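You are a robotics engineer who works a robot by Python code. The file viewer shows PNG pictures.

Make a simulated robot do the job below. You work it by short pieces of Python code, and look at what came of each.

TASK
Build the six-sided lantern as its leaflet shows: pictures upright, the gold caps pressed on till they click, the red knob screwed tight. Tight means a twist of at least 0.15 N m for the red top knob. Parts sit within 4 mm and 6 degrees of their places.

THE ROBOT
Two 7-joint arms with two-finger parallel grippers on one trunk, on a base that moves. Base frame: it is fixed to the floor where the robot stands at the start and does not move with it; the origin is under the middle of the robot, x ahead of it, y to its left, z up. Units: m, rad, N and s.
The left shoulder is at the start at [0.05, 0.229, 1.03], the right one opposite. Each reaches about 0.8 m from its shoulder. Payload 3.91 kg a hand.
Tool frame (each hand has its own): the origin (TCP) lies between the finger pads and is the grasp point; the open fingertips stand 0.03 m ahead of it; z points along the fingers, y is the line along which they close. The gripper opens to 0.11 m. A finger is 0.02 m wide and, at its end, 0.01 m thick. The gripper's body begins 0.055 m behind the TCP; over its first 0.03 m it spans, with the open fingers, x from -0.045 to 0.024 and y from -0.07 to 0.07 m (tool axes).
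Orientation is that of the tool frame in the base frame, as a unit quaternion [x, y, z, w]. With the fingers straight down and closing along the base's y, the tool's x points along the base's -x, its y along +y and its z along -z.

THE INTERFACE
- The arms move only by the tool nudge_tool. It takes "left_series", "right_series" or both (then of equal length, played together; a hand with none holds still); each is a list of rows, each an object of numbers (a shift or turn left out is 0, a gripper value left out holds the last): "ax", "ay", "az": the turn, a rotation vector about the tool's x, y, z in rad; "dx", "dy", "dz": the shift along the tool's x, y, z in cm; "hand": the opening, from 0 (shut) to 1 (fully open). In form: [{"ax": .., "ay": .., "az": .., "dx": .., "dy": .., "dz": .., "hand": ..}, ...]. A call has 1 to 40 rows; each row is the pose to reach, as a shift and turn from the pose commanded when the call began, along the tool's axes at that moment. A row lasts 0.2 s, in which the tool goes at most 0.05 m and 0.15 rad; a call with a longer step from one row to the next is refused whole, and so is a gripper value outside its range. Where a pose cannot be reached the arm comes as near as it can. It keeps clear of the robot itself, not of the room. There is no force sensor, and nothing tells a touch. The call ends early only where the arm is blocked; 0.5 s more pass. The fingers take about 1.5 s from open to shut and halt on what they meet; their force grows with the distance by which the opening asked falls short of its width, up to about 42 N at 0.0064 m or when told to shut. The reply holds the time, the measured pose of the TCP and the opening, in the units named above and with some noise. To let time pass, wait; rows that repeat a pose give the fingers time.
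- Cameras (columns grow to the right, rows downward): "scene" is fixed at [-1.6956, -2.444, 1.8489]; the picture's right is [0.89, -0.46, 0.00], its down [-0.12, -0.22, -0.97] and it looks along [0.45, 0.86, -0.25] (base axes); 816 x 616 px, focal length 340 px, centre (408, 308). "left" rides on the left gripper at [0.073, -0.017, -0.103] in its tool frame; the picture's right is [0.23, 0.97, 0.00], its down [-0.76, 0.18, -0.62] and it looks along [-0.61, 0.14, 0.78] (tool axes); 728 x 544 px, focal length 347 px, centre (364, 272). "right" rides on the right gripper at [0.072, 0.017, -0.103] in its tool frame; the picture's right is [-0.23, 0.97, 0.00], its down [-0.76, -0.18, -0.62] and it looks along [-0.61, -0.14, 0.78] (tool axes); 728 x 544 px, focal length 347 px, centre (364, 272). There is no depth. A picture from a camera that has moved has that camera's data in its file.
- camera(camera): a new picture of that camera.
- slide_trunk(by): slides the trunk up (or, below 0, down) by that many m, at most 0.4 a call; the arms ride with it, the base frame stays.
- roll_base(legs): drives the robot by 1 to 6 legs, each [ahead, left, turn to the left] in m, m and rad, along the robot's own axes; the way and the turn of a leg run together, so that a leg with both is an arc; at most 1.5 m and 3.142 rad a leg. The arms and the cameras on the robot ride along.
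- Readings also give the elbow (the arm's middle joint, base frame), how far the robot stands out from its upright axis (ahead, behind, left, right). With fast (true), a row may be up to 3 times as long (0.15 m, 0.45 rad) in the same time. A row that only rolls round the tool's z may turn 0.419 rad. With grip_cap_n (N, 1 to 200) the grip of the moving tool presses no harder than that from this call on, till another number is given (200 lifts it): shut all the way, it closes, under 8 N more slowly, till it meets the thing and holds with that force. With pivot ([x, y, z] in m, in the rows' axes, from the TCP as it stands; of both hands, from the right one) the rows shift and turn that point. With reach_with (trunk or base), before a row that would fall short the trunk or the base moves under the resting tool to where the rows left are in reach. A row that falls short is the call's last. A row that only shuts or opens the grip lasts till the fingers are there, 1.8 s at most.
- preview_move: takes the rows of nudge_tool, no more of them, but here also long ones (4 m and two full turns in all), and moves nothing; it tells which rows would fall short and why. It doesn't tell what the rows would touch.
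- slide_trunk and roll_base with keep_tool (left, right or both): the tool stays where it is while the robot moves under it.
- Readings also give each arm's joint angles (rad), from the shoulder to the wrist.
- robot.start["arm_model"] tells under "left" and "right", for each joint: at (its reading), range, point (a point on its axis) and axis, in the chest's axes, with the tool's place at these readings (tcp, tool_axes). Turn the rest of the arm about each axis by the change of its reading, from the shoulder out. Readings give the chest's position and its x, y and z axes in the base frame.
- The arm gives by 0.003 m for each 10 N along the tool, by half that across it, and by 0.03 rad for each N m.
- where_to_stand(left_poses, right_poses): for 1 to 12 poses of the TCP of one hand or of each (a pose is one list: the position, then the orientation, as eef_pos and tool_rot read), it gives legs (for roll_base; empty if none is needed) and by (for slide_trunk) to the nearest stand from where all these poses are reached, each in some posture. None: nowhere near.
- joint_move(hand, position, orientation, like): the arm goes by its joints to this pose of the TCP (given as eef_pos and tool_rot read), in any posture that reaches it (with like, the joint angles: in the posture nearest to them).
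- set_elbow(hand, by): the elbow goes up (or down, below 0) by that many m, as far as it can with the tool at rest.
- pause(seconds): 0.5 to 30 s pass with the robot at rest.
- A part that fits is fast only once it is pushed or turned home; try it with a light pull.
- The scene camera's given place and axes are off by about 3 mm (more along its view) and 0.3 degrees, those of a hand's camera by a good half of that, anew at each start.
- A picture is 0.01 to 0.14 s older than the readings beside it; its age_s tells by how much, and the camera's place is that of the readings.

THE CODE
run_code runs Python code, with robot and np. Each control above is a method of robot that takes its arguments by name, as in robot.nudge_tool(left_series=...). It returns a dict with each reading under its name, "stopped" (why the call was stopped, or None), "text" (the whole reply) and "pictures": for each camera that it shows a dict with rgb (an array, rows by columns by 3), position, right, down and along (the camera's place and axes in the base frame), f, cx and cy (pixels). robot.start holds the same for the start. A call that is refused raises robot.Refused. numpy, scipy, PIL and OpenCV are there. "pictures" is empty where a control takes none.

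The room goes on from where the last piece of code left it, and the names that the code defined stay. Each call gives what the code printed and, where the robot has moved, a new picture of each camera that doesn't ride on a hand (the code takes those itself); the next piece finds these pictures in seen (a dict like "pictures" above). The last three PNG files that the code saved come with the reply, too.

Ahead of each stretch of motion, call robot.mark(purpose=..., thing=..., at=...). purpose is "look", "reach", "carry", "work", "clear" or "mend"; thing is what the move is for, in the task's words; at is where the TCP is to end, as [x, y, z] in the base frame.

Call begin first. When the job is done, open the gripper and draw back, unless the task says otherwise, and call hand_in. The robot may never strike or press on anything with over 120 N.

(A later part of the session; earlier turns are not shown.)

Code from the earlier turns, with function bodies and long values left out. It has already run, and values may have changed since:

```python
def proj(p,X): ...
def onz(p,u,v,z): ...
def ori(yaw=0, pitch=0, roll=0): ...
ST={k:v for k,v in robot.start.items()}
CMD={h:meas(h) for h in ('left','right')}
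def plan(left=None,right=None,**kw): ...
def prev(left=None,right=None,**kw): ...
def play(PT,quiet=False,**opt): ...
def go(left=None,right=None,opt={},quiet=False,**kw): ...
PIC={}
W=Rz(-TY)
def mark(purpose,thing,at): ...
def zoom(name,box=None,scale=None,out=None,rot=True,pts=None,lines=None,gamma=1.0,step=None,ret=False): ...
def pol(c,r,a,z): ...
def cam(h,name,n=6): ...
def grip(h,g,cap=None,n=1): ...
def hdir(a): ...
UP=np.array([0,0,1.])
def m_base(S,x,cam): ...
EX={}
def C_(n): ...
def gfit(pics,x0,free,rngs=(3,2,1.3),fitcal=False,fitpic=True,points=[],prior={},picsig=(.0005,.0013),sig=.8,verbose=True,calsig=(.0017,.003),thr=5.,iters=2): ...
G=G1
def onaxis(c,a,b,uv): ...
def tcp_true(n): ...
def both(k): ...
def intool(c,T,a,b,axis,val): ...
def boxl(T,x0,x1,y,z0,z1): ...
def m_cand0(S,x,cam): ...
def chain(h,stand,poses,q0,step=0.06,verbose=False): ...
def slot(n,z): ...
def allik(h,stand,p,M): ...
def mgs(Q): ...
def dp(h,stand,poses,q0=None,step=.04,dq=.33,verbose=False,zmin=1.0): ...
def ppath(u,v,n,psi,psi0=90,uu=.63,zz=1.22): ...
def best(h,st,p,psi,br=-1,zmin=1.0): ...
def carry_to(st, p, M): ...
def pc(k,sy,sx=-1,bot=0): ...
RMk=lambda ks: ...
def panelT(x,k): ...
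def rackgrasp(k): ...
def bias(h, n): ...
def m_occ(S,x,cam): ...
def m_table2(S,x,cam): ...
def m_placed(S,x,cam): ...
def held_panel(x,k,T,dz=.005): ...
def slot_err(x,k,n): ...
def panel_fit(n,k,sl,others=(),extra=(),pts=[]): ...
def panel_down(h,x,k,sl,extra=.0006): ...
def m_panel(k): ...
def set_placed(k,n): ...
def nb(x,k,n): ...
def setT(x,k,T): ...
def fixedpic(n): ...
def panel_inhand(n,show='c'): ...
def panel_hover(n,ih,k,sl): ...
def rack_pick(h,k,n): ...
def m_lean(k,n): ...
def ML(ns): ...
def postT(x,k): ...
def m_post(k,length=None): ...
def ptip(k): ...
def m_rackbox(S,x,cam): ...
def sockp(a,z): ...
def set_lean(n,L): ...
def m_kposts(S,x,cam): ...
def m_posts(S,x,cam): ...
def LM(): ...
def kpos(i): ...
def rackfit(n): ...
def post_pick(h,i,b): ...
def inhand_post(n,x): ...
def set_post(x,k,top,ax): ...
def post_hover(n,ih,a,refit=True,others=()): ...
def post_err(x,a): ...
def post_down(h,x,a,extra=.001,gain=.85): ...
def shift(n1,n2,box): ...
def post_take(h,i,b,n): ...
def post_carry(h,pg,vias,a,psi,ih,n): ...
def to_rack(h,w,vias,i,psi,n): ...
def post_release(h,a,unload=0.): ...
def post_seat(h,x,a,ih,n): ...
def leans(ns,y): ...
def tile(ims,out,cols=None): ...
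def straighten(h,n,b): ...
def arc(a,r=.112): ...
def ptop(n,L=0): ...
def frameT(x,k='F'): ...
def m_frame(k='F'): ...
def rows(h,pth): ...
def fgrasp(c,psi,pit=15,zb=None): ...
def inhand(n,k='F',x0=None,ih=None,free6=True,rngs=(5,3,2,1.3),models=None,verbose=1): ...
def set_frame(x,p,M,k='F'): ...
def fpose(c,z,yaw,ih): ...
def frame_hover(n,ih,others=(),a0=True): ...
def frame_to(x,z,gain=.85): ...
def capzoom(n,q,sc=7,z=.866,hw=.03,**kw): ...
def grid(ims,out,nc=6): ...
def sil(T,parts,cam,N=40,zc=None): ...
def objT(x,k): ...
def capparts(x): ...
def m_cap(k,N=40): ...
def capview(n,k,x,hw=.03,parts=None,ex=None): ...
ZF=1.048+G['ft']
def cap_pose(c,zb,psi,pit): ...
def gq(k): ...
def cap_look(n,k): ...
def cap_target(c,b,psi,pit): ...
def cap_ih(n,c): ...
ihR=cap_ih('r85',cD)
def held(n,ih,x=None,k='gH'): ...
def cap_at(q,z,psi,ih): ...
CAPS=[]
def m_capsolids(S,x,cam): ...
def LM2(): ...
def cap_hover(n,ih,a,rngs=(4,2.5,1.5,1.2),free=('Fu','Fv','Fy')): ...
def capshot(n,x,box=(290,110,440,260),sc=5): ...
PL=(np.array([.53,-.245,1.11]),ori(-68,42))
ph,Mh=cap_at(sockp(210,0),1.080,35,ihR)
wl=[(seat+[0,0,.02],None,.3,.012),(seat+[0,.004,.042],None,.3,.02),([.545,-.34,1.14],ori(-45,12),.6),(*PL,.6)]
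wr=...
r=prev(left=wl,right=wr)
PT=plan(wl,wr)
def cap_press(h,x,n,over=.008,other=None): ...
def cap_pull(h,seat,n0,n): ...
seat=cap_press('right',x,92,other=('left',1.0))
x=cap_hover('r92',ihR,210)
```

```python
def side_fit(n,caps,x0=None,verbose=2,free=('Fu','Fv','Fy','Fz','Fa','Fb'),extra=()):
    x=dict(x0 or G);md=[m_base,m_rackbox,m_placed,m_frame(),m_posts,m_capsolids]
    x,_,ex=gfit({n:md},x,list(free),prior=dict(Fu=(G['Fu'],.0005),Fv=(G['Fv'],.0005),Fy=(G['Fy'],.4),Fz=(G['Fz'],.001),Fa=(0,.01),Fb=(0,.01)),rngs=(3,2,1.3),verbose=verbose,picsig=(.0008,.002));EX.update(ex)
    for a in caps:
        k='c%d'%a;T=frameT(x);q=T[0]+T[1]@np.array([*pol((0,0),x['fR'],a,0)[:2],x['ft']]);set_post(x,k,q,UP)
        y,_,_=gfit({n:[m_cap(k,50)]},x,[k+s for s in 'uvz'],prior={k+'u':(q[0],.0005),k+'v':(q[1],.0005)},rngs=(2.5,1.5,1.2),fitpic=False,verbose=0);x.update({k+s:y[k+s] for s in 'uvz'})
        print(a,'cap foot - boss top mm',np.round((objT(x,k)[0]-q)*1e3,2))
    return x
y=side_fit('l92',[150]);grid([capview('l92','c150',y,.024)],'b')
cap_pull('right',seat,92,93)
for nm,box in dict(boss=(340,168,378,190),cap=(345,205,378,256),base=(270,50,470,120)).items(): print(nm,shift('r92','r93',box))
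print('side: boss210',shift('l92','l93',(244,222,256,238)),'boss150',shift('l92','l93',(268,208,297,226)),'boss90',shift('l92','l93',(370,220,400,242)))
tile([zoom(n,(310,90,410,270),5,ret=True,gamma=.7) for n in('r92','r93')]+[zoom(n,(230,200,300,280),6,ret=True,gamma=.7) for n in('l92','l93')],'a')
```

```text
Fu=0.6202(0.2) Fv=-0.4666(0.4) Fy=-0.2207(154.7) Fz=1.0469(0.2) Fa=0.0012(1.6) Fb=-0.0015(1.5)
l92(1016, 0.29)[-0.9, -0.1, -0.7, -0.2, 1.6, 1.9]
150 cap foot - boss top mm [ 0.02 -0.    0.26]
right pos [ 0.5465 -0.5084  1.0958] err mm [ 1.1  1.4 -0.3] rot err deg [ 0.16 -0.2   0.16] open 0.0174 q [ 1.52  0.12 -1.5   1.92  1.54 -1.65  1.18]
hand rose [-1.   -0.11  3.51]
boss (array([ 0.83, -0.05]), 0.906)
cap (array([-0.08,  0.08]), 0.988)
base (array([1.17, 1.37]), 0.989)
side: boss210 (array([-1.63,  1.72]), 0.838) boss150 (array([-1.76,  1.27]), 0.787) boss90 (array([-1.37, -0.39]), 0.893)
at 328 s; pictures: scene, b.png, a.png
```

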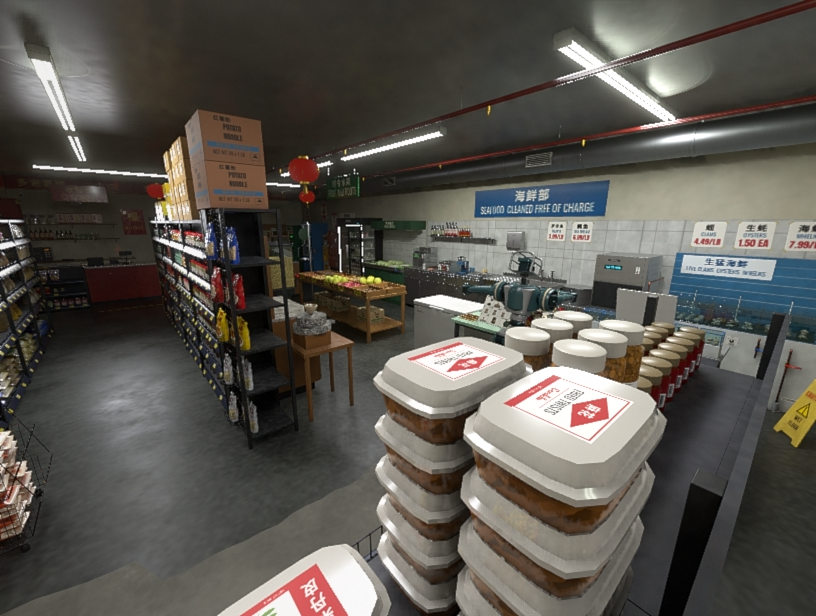

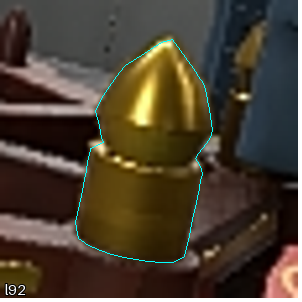

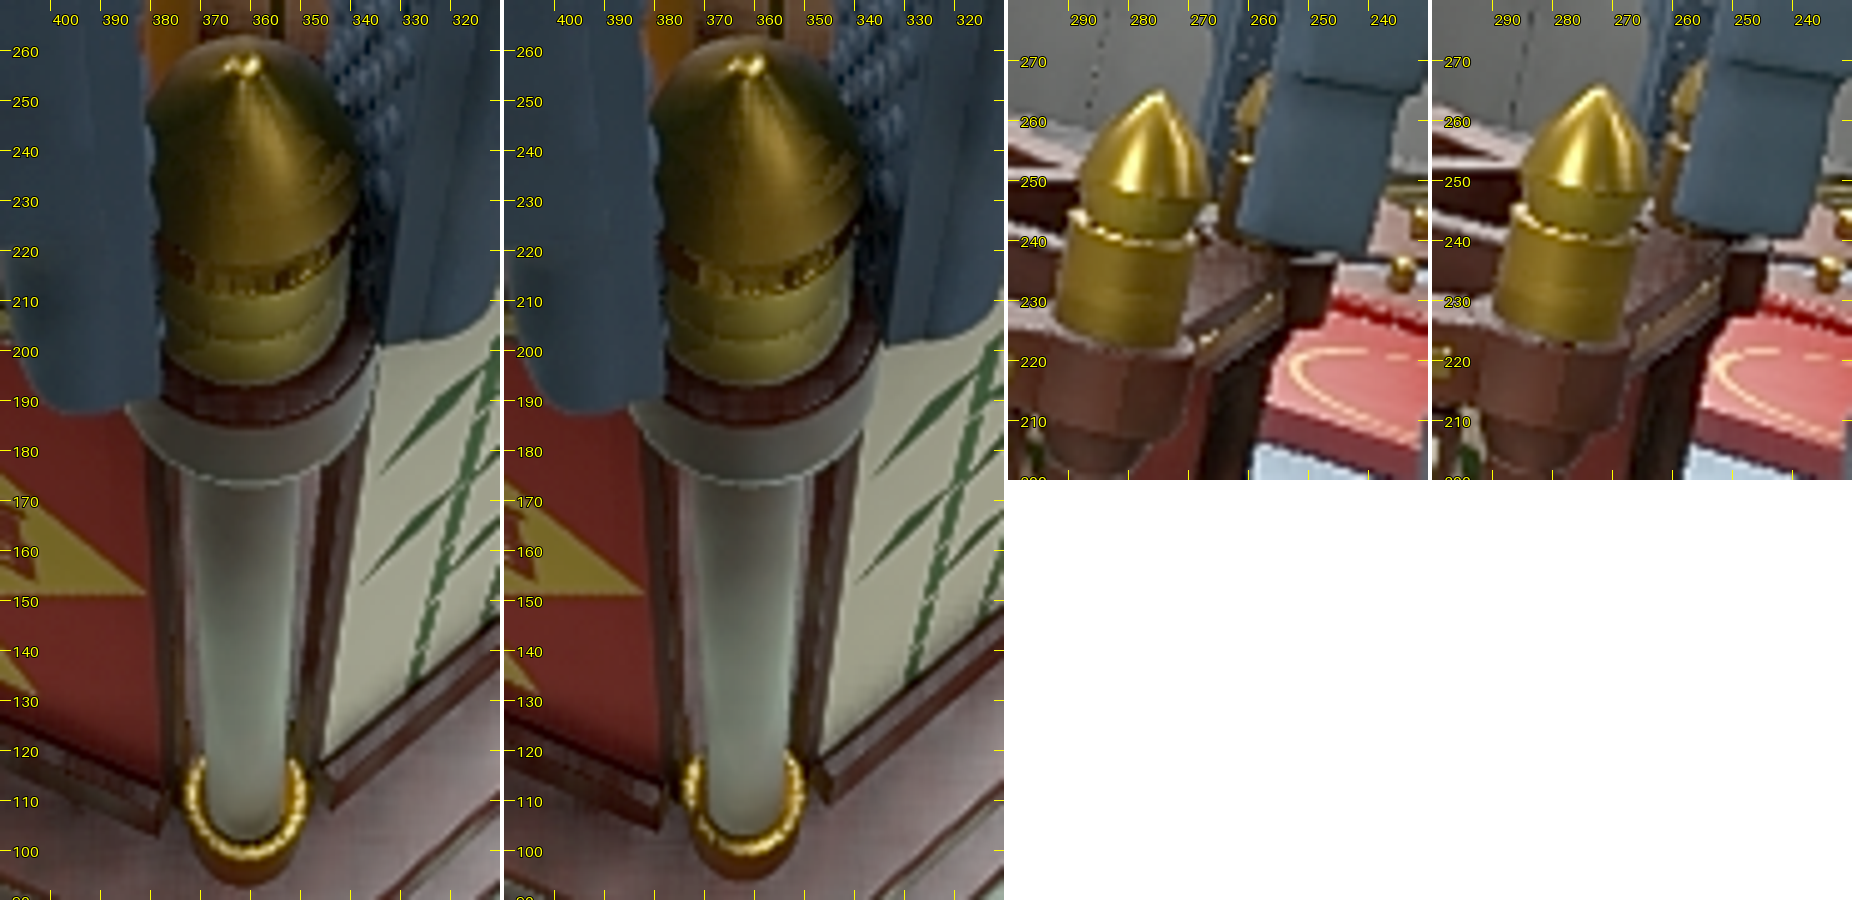

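```python
def cap_release(h,seat,a):
    go(**{h:[(seat,None,None,.004)]},ease=False,quiet=True);mark('clear','gold cap',seat+[0,0,.04]);grip(h,.36);CAPS.append(a)
    return [(seat+[0,0,.015],None,.36,.012),(seat+[0,0,.042],None,.36,.022)]
def cap_reach(h,w,vias,k,psi,pit,n):
    p,M=cap_pose(gq(k),G['zt'],psi,pit);mark('reach','gold cap',p)
    w=w+vias+[(p+[0,0,.085],M,.36),(p+[0,0,.028],M,None,.025)]
    r=prev(**{h:w+[(p,None)]});assert 'every row' in r['text']
    go(**{h:w});both(n);print('elbow',W@ST[h+'_elbow'],ST['chest position']);n=h[0]+str(n);c,b,y=cap_look(n,k)
    tile([capview(n,'g'+k,y,.03),zoom(n,(0,0,728,380),1.6,ret=True,gamma=.8)],'a');return c,b
w=cap_release('right',seat,210)
c,b=cap_reach('right',w,[([.555,-.62,1.13],None),([.56,-.80,1.07],None),([.525,-.96,1.01],None)],'E',35,0,94)
```

```text
right opening 0.0388 t 329.1
every row is in reach
right pos [ 0.5113 -1.0226  0.9116] err mm [ 1.8  0.9 -0.8] rot err deg [0.11 0.02 0.05] open 0.0388 q [ 1.01  1.64 -1.66  1.96  1.33 -0.96 -0.22]
elbow [ 0.2816 -1.0987  1.2762] [0.3516, -0.4916, 1.2767]
gEu=0.5096(0.1) gEv=-1.0237(0.1)
r94(59, 0.19)
E seen - known mm [ 0.17 -0.24] read - cmd [ 2.23  1.09 -0.58]
at 333 s; pictures: scene, a.png
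```

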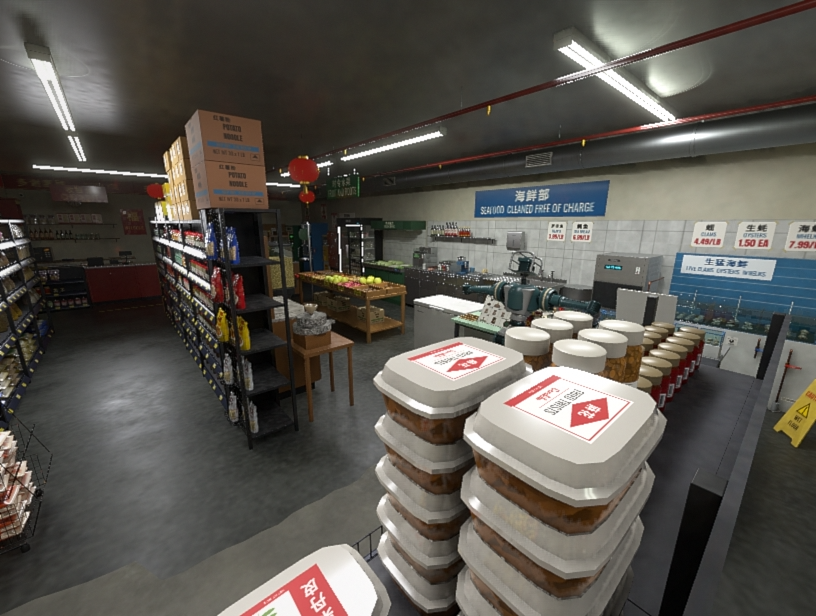

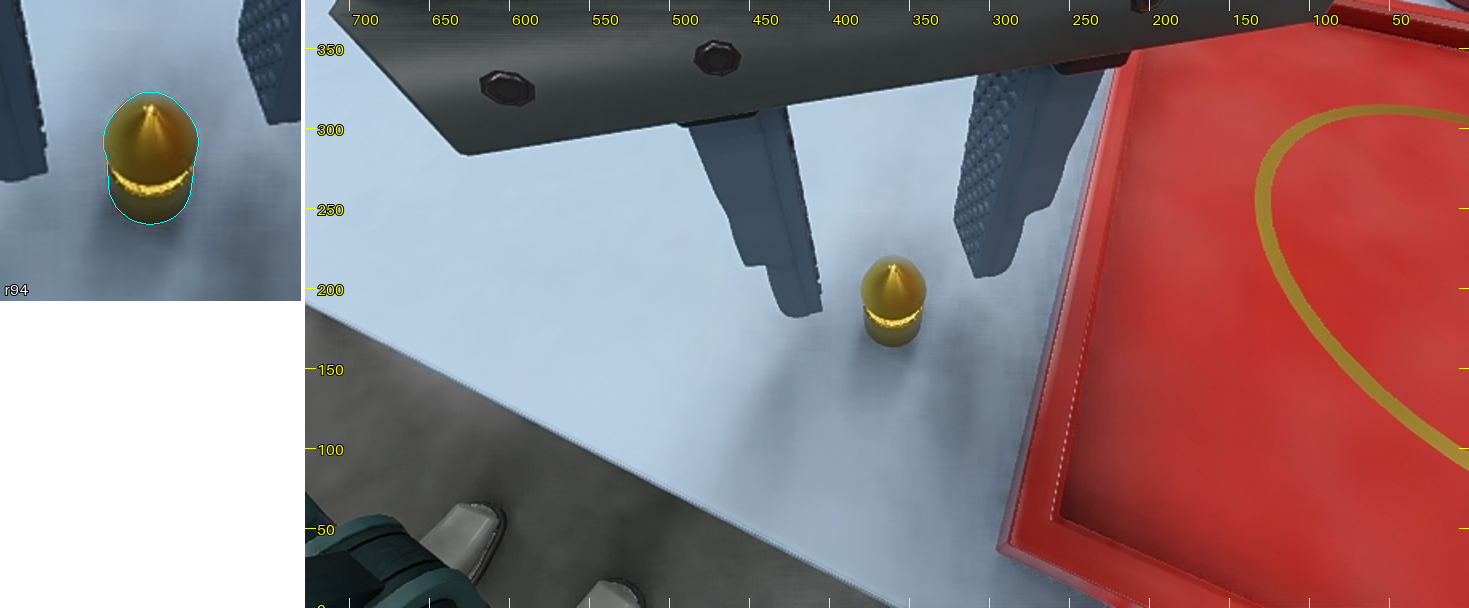

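```python
e=[onz(C_('r94'),*q,z) for q,z in[((296,36),.866),((262,175),.866),((225,330),.866)]];print(np.round(e,3))
assert max(q[1] for q in e)<-1.062
def cap_take(h,k,c,b,psi,pit,n):
    p,M=cap_target(c,b,psi,pit)
    go(**{h:[(p+[0,0,.018],M,None,.01),(p,None,None,.012)]},ease=False);n=h[0]+str(n);cam(h,n);c,b,y=cap_look(n,k);ih=cap_ih(n,c)
    grip(h,0,cap=200);assert .016<ST[h+'_opening']<.019;return ih
def cap_carry(h,ih,vias,a,psi,n):
    ph,Mh=cap_at(sockp(a,0),1.080,psi,ih);mark('carry','gold cap',ph-[0,0,.02]);p=CMD[h][0]
    vias=[(np.array([v[0],v[1],v[2]]),cap_at((0,0),0,v[3],ih)[1]) for v in vias];dv=vias[-1][0]-ph;dv[2]=0;dv/=np.linalg.norm(dv)
    w=[(p+[0,0,.05],None,None,.025)]+vias+[(ph+dv*.006+[0,0,.014],Mh,None,.025),(ph,Mh,None,.01)]
    r=prev(**{h:w});assert 'every row' in r['text']
    go(**{h:w});both(n);n=h[0]+str(n);x=cap_hover(n,ih,a);tile(capshot(n,x,sc=4),'a');return x
ih=cap_take('right','E',c,b,35,0,95)
x=cap_carry('right',ih,[(.55,-.90,1.03,40),(.60,-.68,1.125,55)],270,60,96)
```

```text
[[ 0.461 -1.067  0.866]
 [ 0.517 -1.068  0.866]
 [ 0.629 -1.069  0.866]]
right pos [ 0.5095 -1.0243  0.8849] err mm [1.8 0.5 0.3] rot err deg [0.11 0.02 0.16] open 0.0388 q [ 0.97  1.59 -1.7   1.91  1.3  -0.89 -0.2 ]
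gEu=0.5097(0.1) gEv=-1.0240(0.1)
r95(54, 0.15)
E seen - known mm [ 0.24 -0.55] read - cmd [ 2.03  0.79 -0.16]
cap foot in tool mm [ 0.03 -0.16 33.63]
right opening 0.0171 t 335.2
every row is in reach
right pos [ 0.6215 -0.5512  1.1128] err mm [ 1.3  0.7 -0.8] rot err deg [ 0.03 -0.1  -0.15] open 0.0171 q [ 1.54  0.26 -1.46  1.79  1.56 -1.68  0.48]
Fu=0.6198(0.1) Fv=-0.4673(0.2) Fy=-0.0482(97.8)
r96(601, 0.44)[0.0, 1.3, 0.4, 1.2, 0.7, -1.0]
cap foot - boss top mm [ 2.31  2.13 19.96] lean [-0.06  0.01] | read-cmd [ 1.13  0.91 -0.66]
at 340 s; pictures: scene, a.png
```

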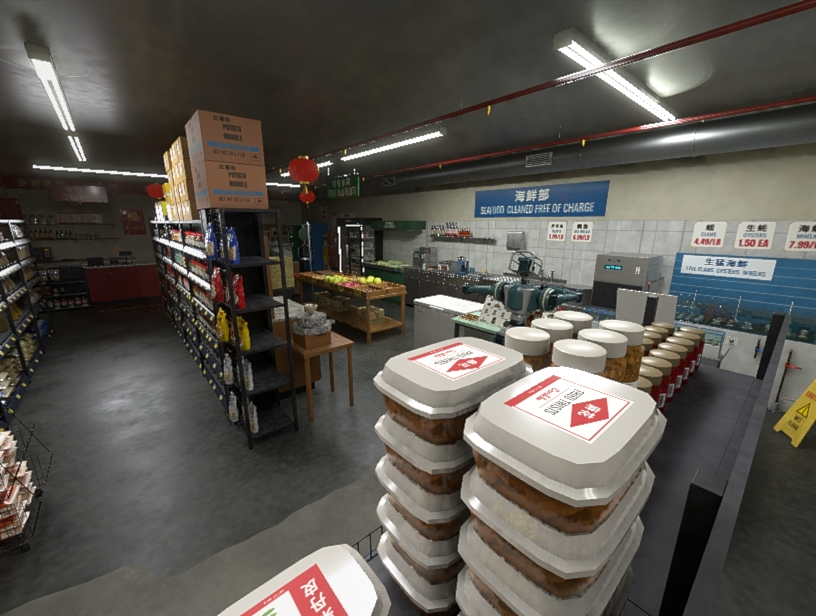

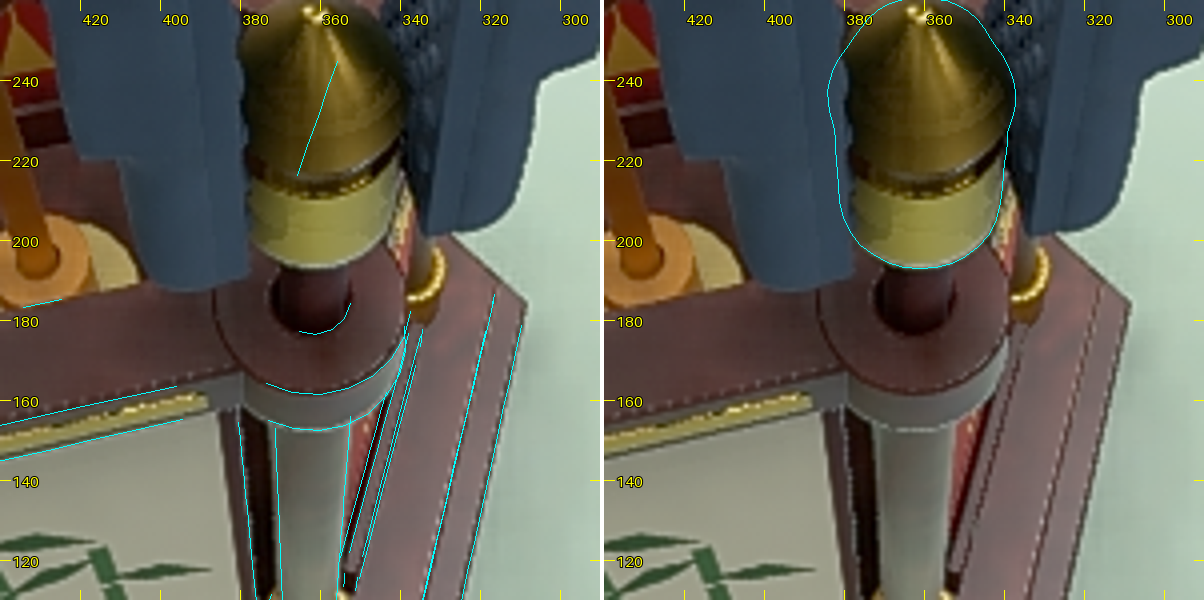

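```python
def cap_press(h,x,n,over=.008):
    p0,M0=CMD[h];d=x['d'];seat=p0-d*[.95,.95,1]
    mark('work','gold cap',seat)
    w=[(seat+[0,0,d[2]-.002],None,None,.003),(seat+[0,0,.002],None,None,.005),(seat-[0,0,over],None,None,.0025)]
    go(**{h:w},ease=False);both(n);return seat
def cap_fix(h,x,ih,a,n):
    seat=cap_press(h,x,n);A,B=h[0]+str(n),h[0]+str(n+1);x=cap_hover(A,ih,a);assert abs(x['d'][2])<.002
    cap_pull(h,seat,n,n+1);c=C_(A);q=proj(c,objT(x,'gH')[0]);u,v=int(q[0]),int(q[1])
    print('boss',shift(A,B,(u-18,v-42,u+18,v-22)),'cap',shift(A,B,(u-16,v-8,u+16,v+40)))
    s=proj(C_('l92'),sockp(a,ZF));s=(int(s[0])-35,int(s[1])-30,int(s[0])+35,int(s[1])+50)
    tile([zoom(m,(u-50,v-110,u+50,v+55),4.5,ret=True,gamma=.7) for m in(A,B)]+[zoom(m,s,6,ret=True,gamma=.7) for m in('l%d'%n,'l%d'%(n+1))],'a');return seat
seat=cap_fix('right',x,ih,270,97)
```

```text
right pos [ 0.6192 -0.552   1.0923] err mm [1.2 2.  6.6] rot err deg [ 0.13 -0.31  0.01] open 0.0171 q [ 1.5   0.27 -1.48  1.8   1.52 -1.65  0.48]
Fu=0.6199(0.1) Fv=-0.4675(0.2) Fy=0.1636(123.5)
r97(525, 0.44)[0.0, 0.6, 0.1, 0.8, 0.0, -0.4]
cap foot - boss top mm [-0.47  0.89 -0.9 ] lean [-0.31 -0.13] | read-cmd [1.21 1.92 6.63]
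right pos [ 0.6183 -0.5529  1.0971] err mm [ 0.3  1.2 -0.6] rot err deg [ 0.03 -0.1   0.01] open 0.0171 q [ 1.51  0.27 -1.48  1.81  1.53 -1.66  0.48]
hand rose [-0.8  -0.75  4.53]
boss (array([0.06, 0.55]), 0.942) cap (array([-0.07,  0.04]), 0.983)
at 343 s; pictures: scene, a.png
```

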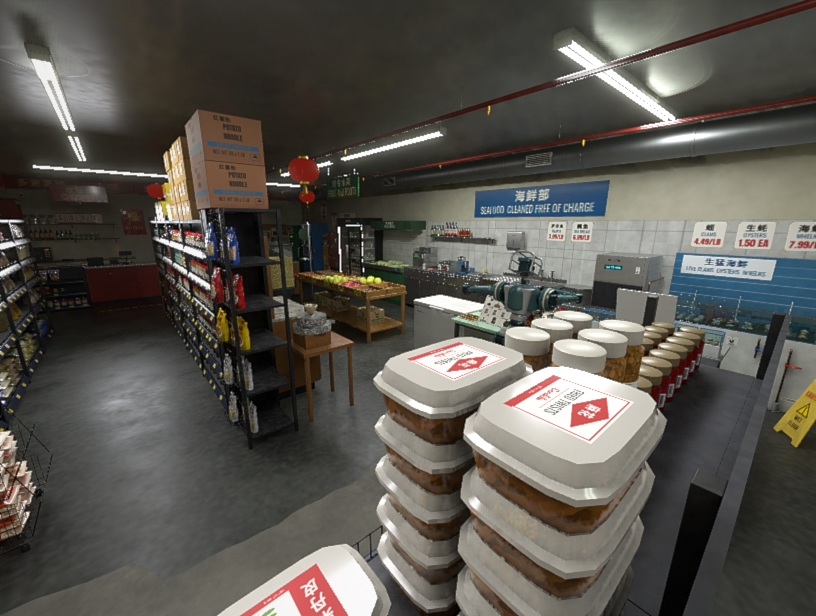

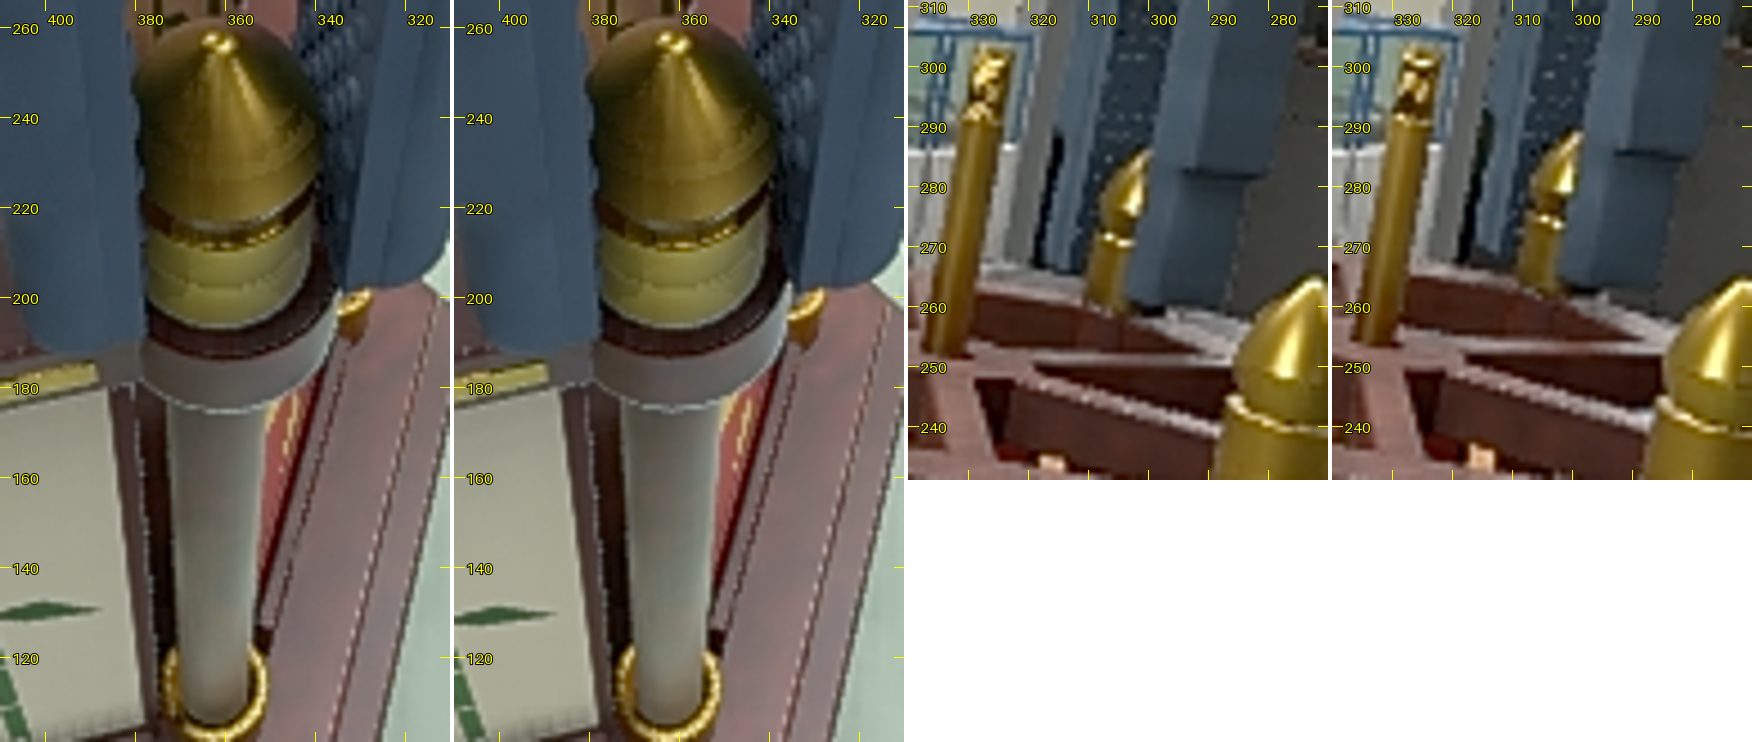

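```python
w=cap_release('right',seat,270)
c,b=cap_reach('right',w,[([.69,-.63,1.12],ori(50,4)),([.79,-.715,1.04],ori(35,12))],'C',30,12,99)
```

```text
right opening 0.04 t 343.7
every row is in reach
right pos [ 0.8414 -0.7455  0.9118] err mm [ 2.   1.5 -1.6] rot err deg [-0.29 -0.03  0.3 ] open 0.04 q [ 1.21  0.45 -1.5   1.    1.33 -1.11  0.04]
elbow [ 0.5552 -0.903   1.176 ] [0.3515, -0.492, 1.2776]
gCu=0.8426(0.1) gCv=-0.7453(0.1)
r99(60, 0.18)
C seen - known mm [-0.57 -0.44] read - cmd [ 1.96  1.52 -0.98]
at 347 s; pictures: scene, a.png
```

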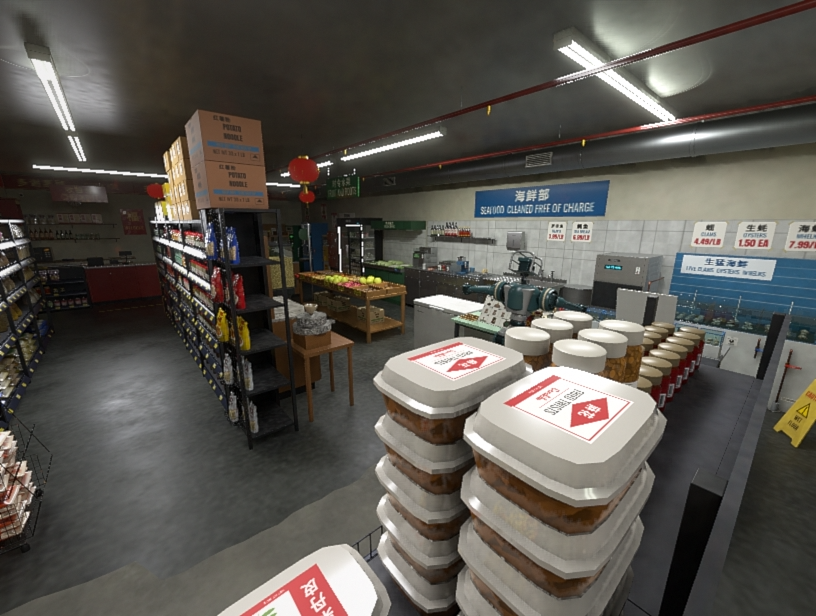

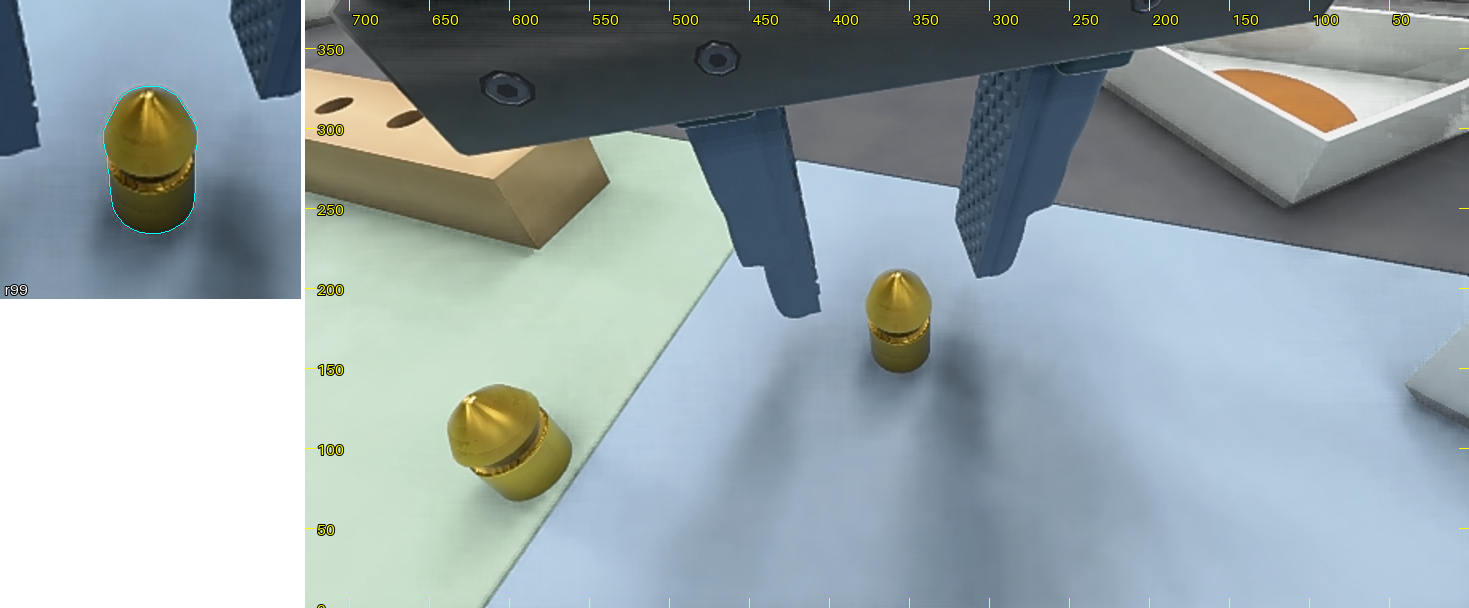

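```python
ih=cap_take('right','C',c,b,30,12,100)
x=cap_carry('right',ih,[(.79,-.64,1.06,38),(.72,-.50,1.135,48),(.67,-.41,1.135,55)],90,55,101)
```

```text
right pos [ 0.8387 -0.7477  0.8849] err mm [ 1.6  1.1 -0.9] rot err deg [-0.29 -0.03  0.3 ] open 0.04 q [ 1.16  0.43 -1.5   0.94  1.32 -1.06  0.01]
gCu=0.8421(0.1) gCv=-0.7453(0.1)
r100(60, 0.17)
C seen - known mm [-1.07 -0.42] read - cmd [ 1.75  1.3  -1.15]
cap foot in tool mm [ 3.08  0.44 33.94]
right opening 0.0169 t 348.9
every row is in reach
right pos [ 0.619  -0.3847  1.114 ] err mm [1.1 0.5 0.2] rot err deg [-0.03 -0.15 -0.16] open 0.017 q [ 1.54 -0.17 -1.47  1.44  1.4  -1.51  0.64]
Fu=0.6197(0.1) Fv=-0.4673(0.1) Fy=-0.0810(85.8)
r101(470, 0.35)[-0.2, 1.2, -0.0, 1.4, 1.5, 1.4]
cap foot - boss top mm [ 1.69  1.21 20.57] lean [-0.01 -0.04] | read-cmd [ 0.82  0.54 -0.46]
at 353 s; pictures: scene, a.png
```

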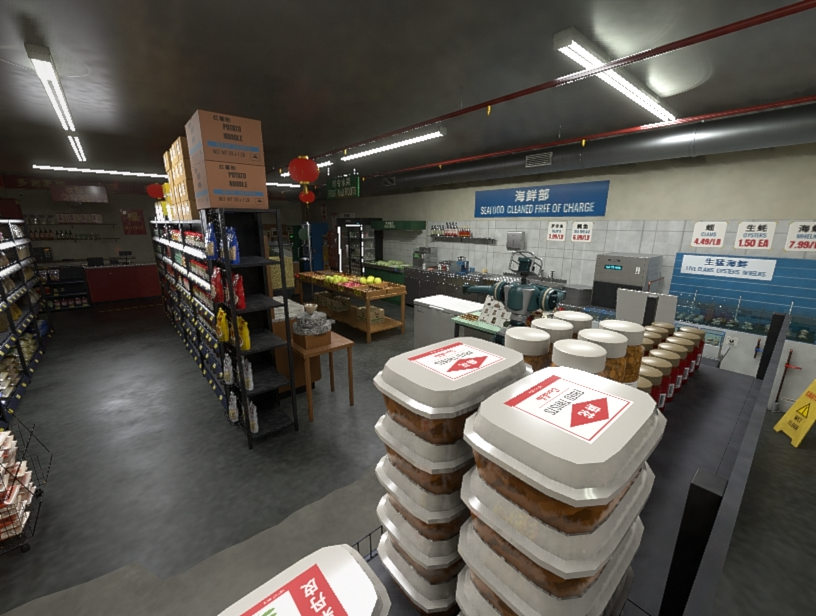

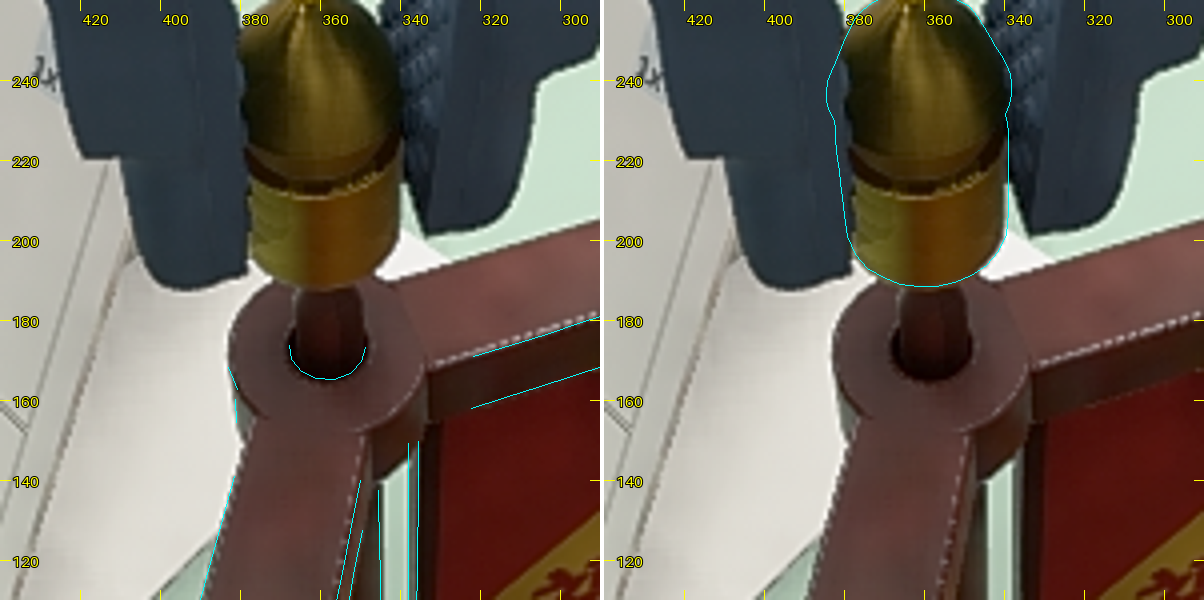

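```python
seat=cap_fix('right',x,ih,90,102)
```

```text
right pos [ 0.6169 -0.3866  1.0941] err mm [ 0.5 -0.2  8.8] rot err deg [ 0.34 -0.51 -0.  ] open 0.017 q [ 1.5  -0.16 -1.5   1.45  1.36 -1.48  0.65]
Fu=0.6203(0.2) Fv=-0.4669(0.1) Fy=-0.1863(94.7)
r102(398, 0.36)[0.6, 1.2, -0.2, 1.7, -0.1, -0.1]
cap foot - boss top mm [-0.83 -0.07  1.54] lean [-0.47 -0.23] | read-cmd [0.9  0.36 8.98]
right pos [ 0.6178 -0.3851  1.096 ] err mm [ 1.5  1.3 -1.3] rot err deg [-0.04 -0.16 -0.06] open 0.017 q [ 1.5  -0.16 -1.49  1.45  1.36 -1.49  0.65]
hand rose [0.51 0.61 1.88]
boss (array([-0.06, -0.04]), 0.991) cap (array([0.09, 0.02]), 0.942)
at 356 s; pictures: scene, a.png
```

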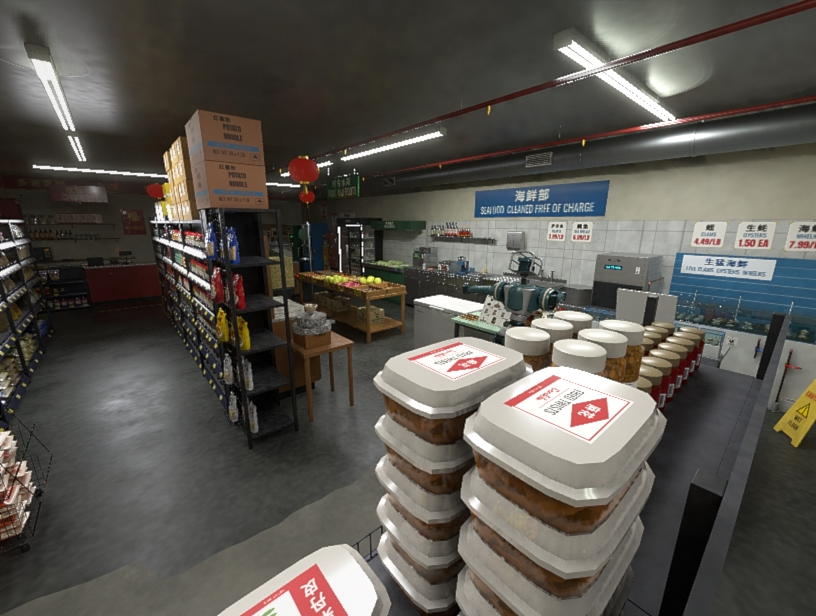

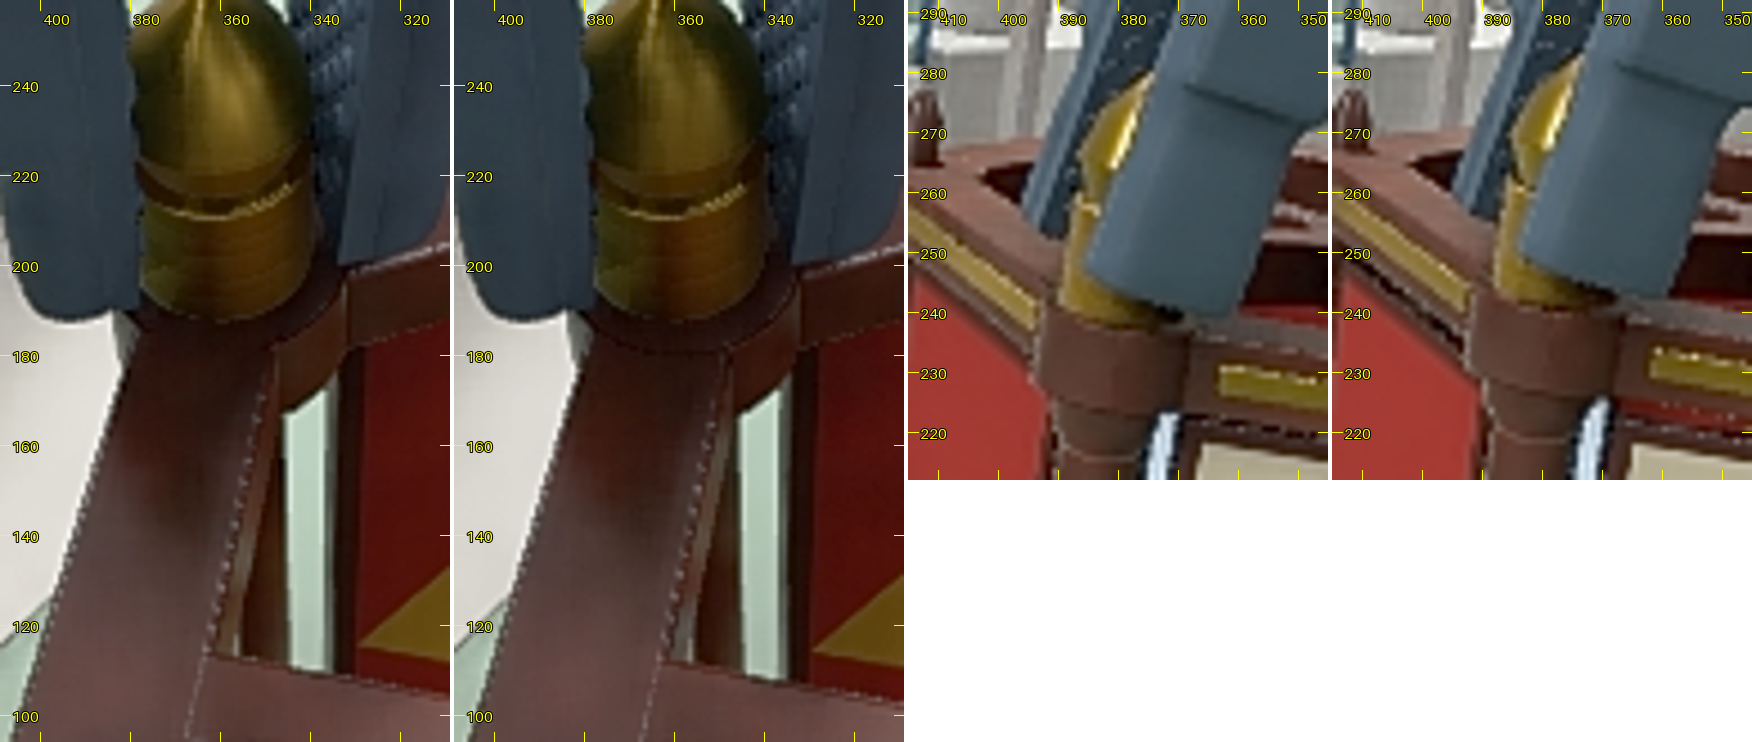

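```python
w=cap_release('right',seat+[0,0,.0007],90)
c,b=cap_reach('right',w,[([.675,-.41,1.14],ori(55,8)),([.745,-.54,1.125],ori(55,2)),([.778,-.645,1.03],ori(55,0))],'B',55,0,104)
y=side_fit('l104',[90,150,210,270],verbose=0)
```

```text
right opening 0.0399 t 357.0
every row is in reach
right pos [ 0.784  -0.6618  0.9126] err mm [1.2 0.6 0.2] rot err deg [ 0.04 -0.11  0.24] open 0.0399 q [ 1.23  0.29 -1.57  1.06  1.33 -1.33 -0.16]
elbow [ 0.5687 -0.8563  1.176 ] [0.3524, -0.4927, 1.2798]
gBu=0.7827(0.1) gBv=-0.6629(0.1)
r104(59, 0.21)
B seen - known mm [-0.06 -0.44] read - cmd [1.42 0.81 0.63]
90 cap foot - boss top mm [0.08 0.13 0.27]
150 cap foot - boss top mm [0.62 0.17 0.27]
210 cap foot - boss top mm [0.47 0.08 0.08]
270 cap foot - boss top mm [0.25 0.1  0.5 ]
at 361 s; pictures: scene, a.png
```

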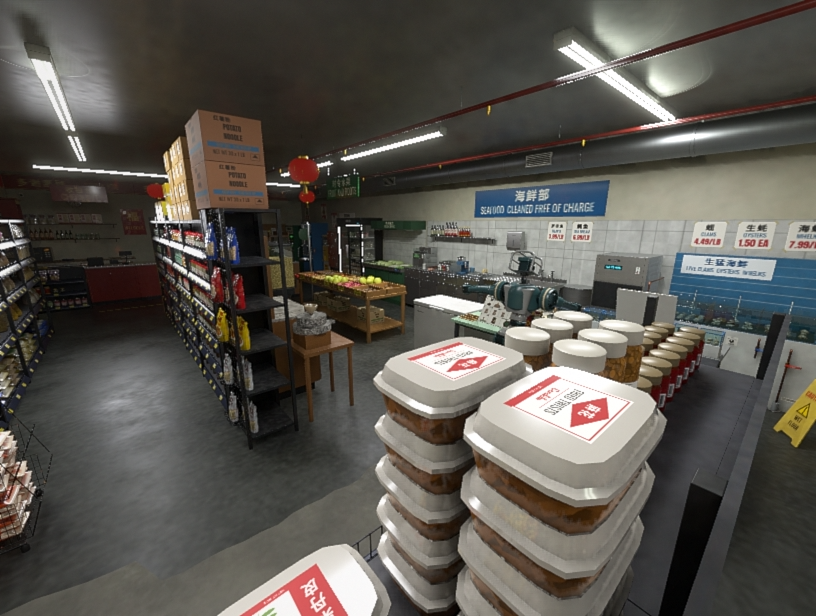

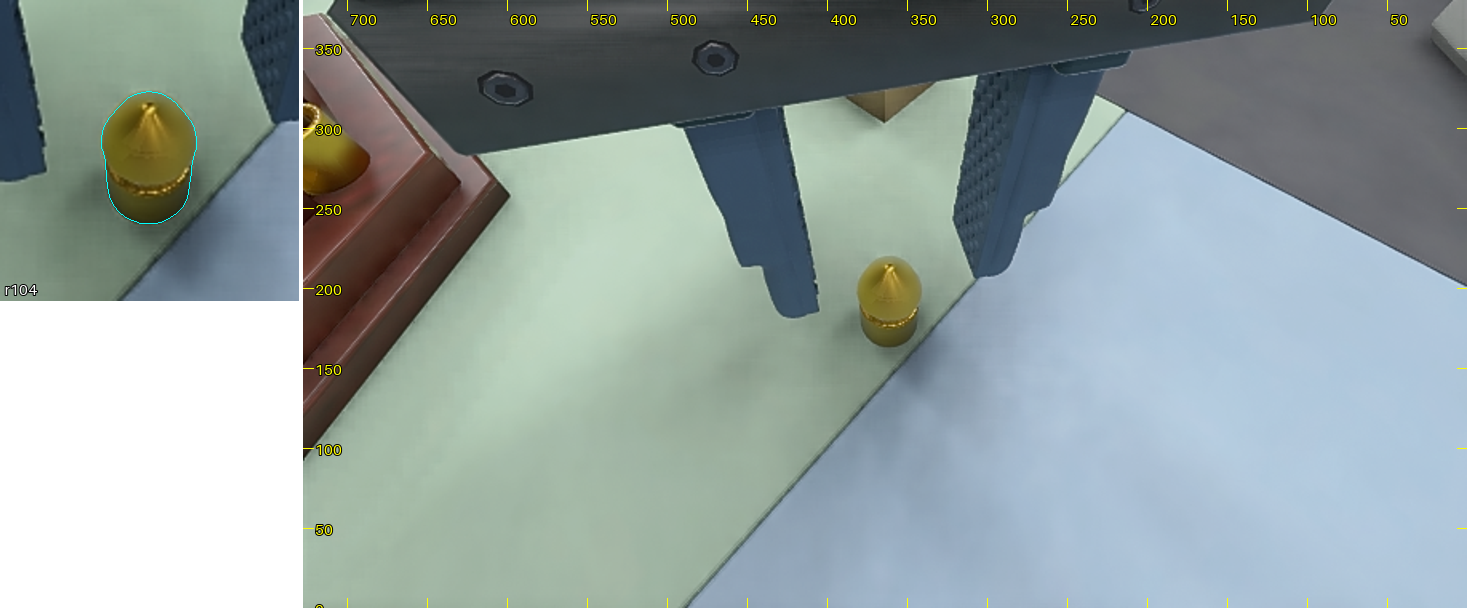

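```python
ih=cap_take('right','B',c,b,55,0,105)
x=cap_carry('right',ih,[(.77,-.61,1.06,58),(.725,-.49,1.13,65)],30,70,106)
```

```text
right pos [ 0.783  -0.6606  0.8835] err mm [ 1.5  3.1 -0.5] rot err deg [ 0.15 -0.07 -0.02] open 0.0399 q [ 1.18  0.26 -1.57  1.    1.3  -1.28 -0.19]
gBu=0.7832(0.1) gBv=-0.6624(0.1)
r105(57, 0.22)
B seen - known mm [0.4  0.03] read - cmd [ 1.85  2.38 -0.49]
cap foot in tool mm [ 1.11 -0.63 32.69]
right opening 0.0171 t 362.5
every row is in reach
right pos [ 0.6956 -0.4225  1.113 ] err mm [1.4 1.  0.3] rot err deg [ 0.18 -0.05 -0.06] open 0.0171 q [ 1.56 -0.22 -1.47  1.03  1.51 -1.65  0.03]
Fu=0.6199(0.1) Fv=-0.4671(0.1) Fy=-0.1265(70.3)
r106(573, 0.31)[-0.0, 1.2, 0.0, 1.3, 1.3, 1.3]
cap foot - boss top mm [ 1.84  2.37 21.03] lean [ 0.11 -0.21] | read-cmd [1.41 1.26 0.23]
at 366 s; pictures: scene, a.png
```

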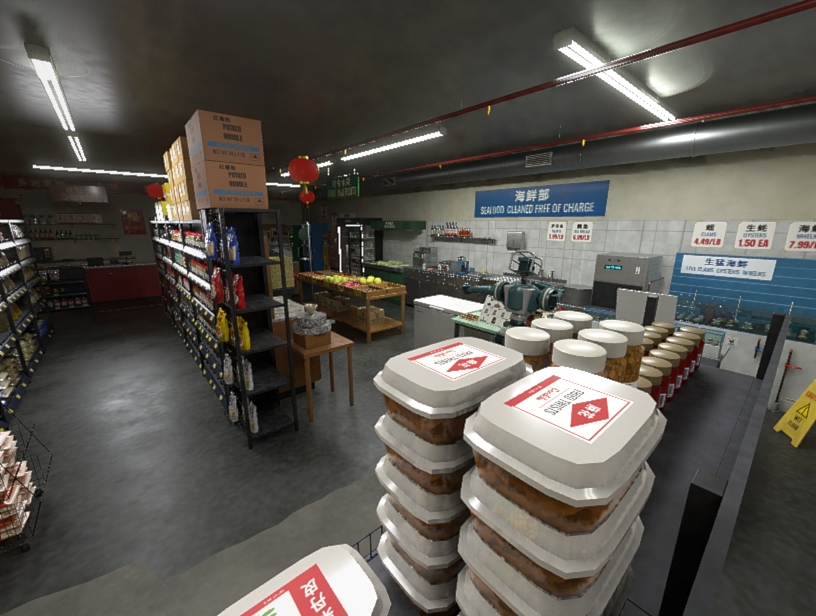

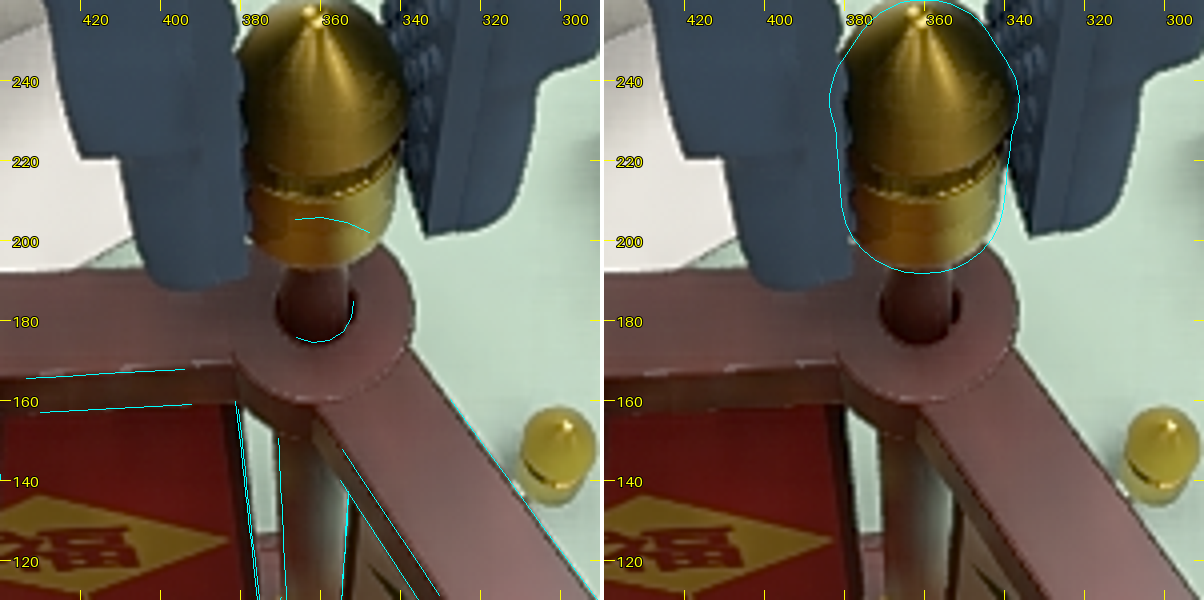

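```python
x['d']=x['d']+.0004*hdir(70)
seat=cap_fix('right',x,ih,30,107)
```

```text
right pos [ 0.6932 -0.425   1.0933] err mm [0.9 1.1 9.6] rot err deg [ 0.34 -0.09 -0.13] open 0.0171 q [ 1.52 -0.21 -1.48  1.05  1.48 -1.62  0.04]
Fu=0.6195(0.1) Fv=-0.4664(0.1) Fy=-0.1133(75.9)
r107(532, 0.31)[-0.4, 0.6, 0.2, 0.1, 0.3, 0.9]
cap foot - boss top mm [ 0.18 -1.13  0.99] lean [-0.09 -0.29] | read-cmd [0.78 1.44 9.57]
right pos [ 0.694  -0.4263  1.0962] err mm [ 1.7 -0.2  0.5] rot err deg [ 0.18 -0.05 -0.13] open 0.0171 q [ 1.52 -0.2  -1.48  1.06  1.48 -1.63  0.04]
hand rose [ 0.8  -1.49  2.61]
boss (array([-0.02, -0.25]), 0.99) cap (array([ 0.  , -0.05]), 0.996)
at 369 s; pictures: scene, a.png
```

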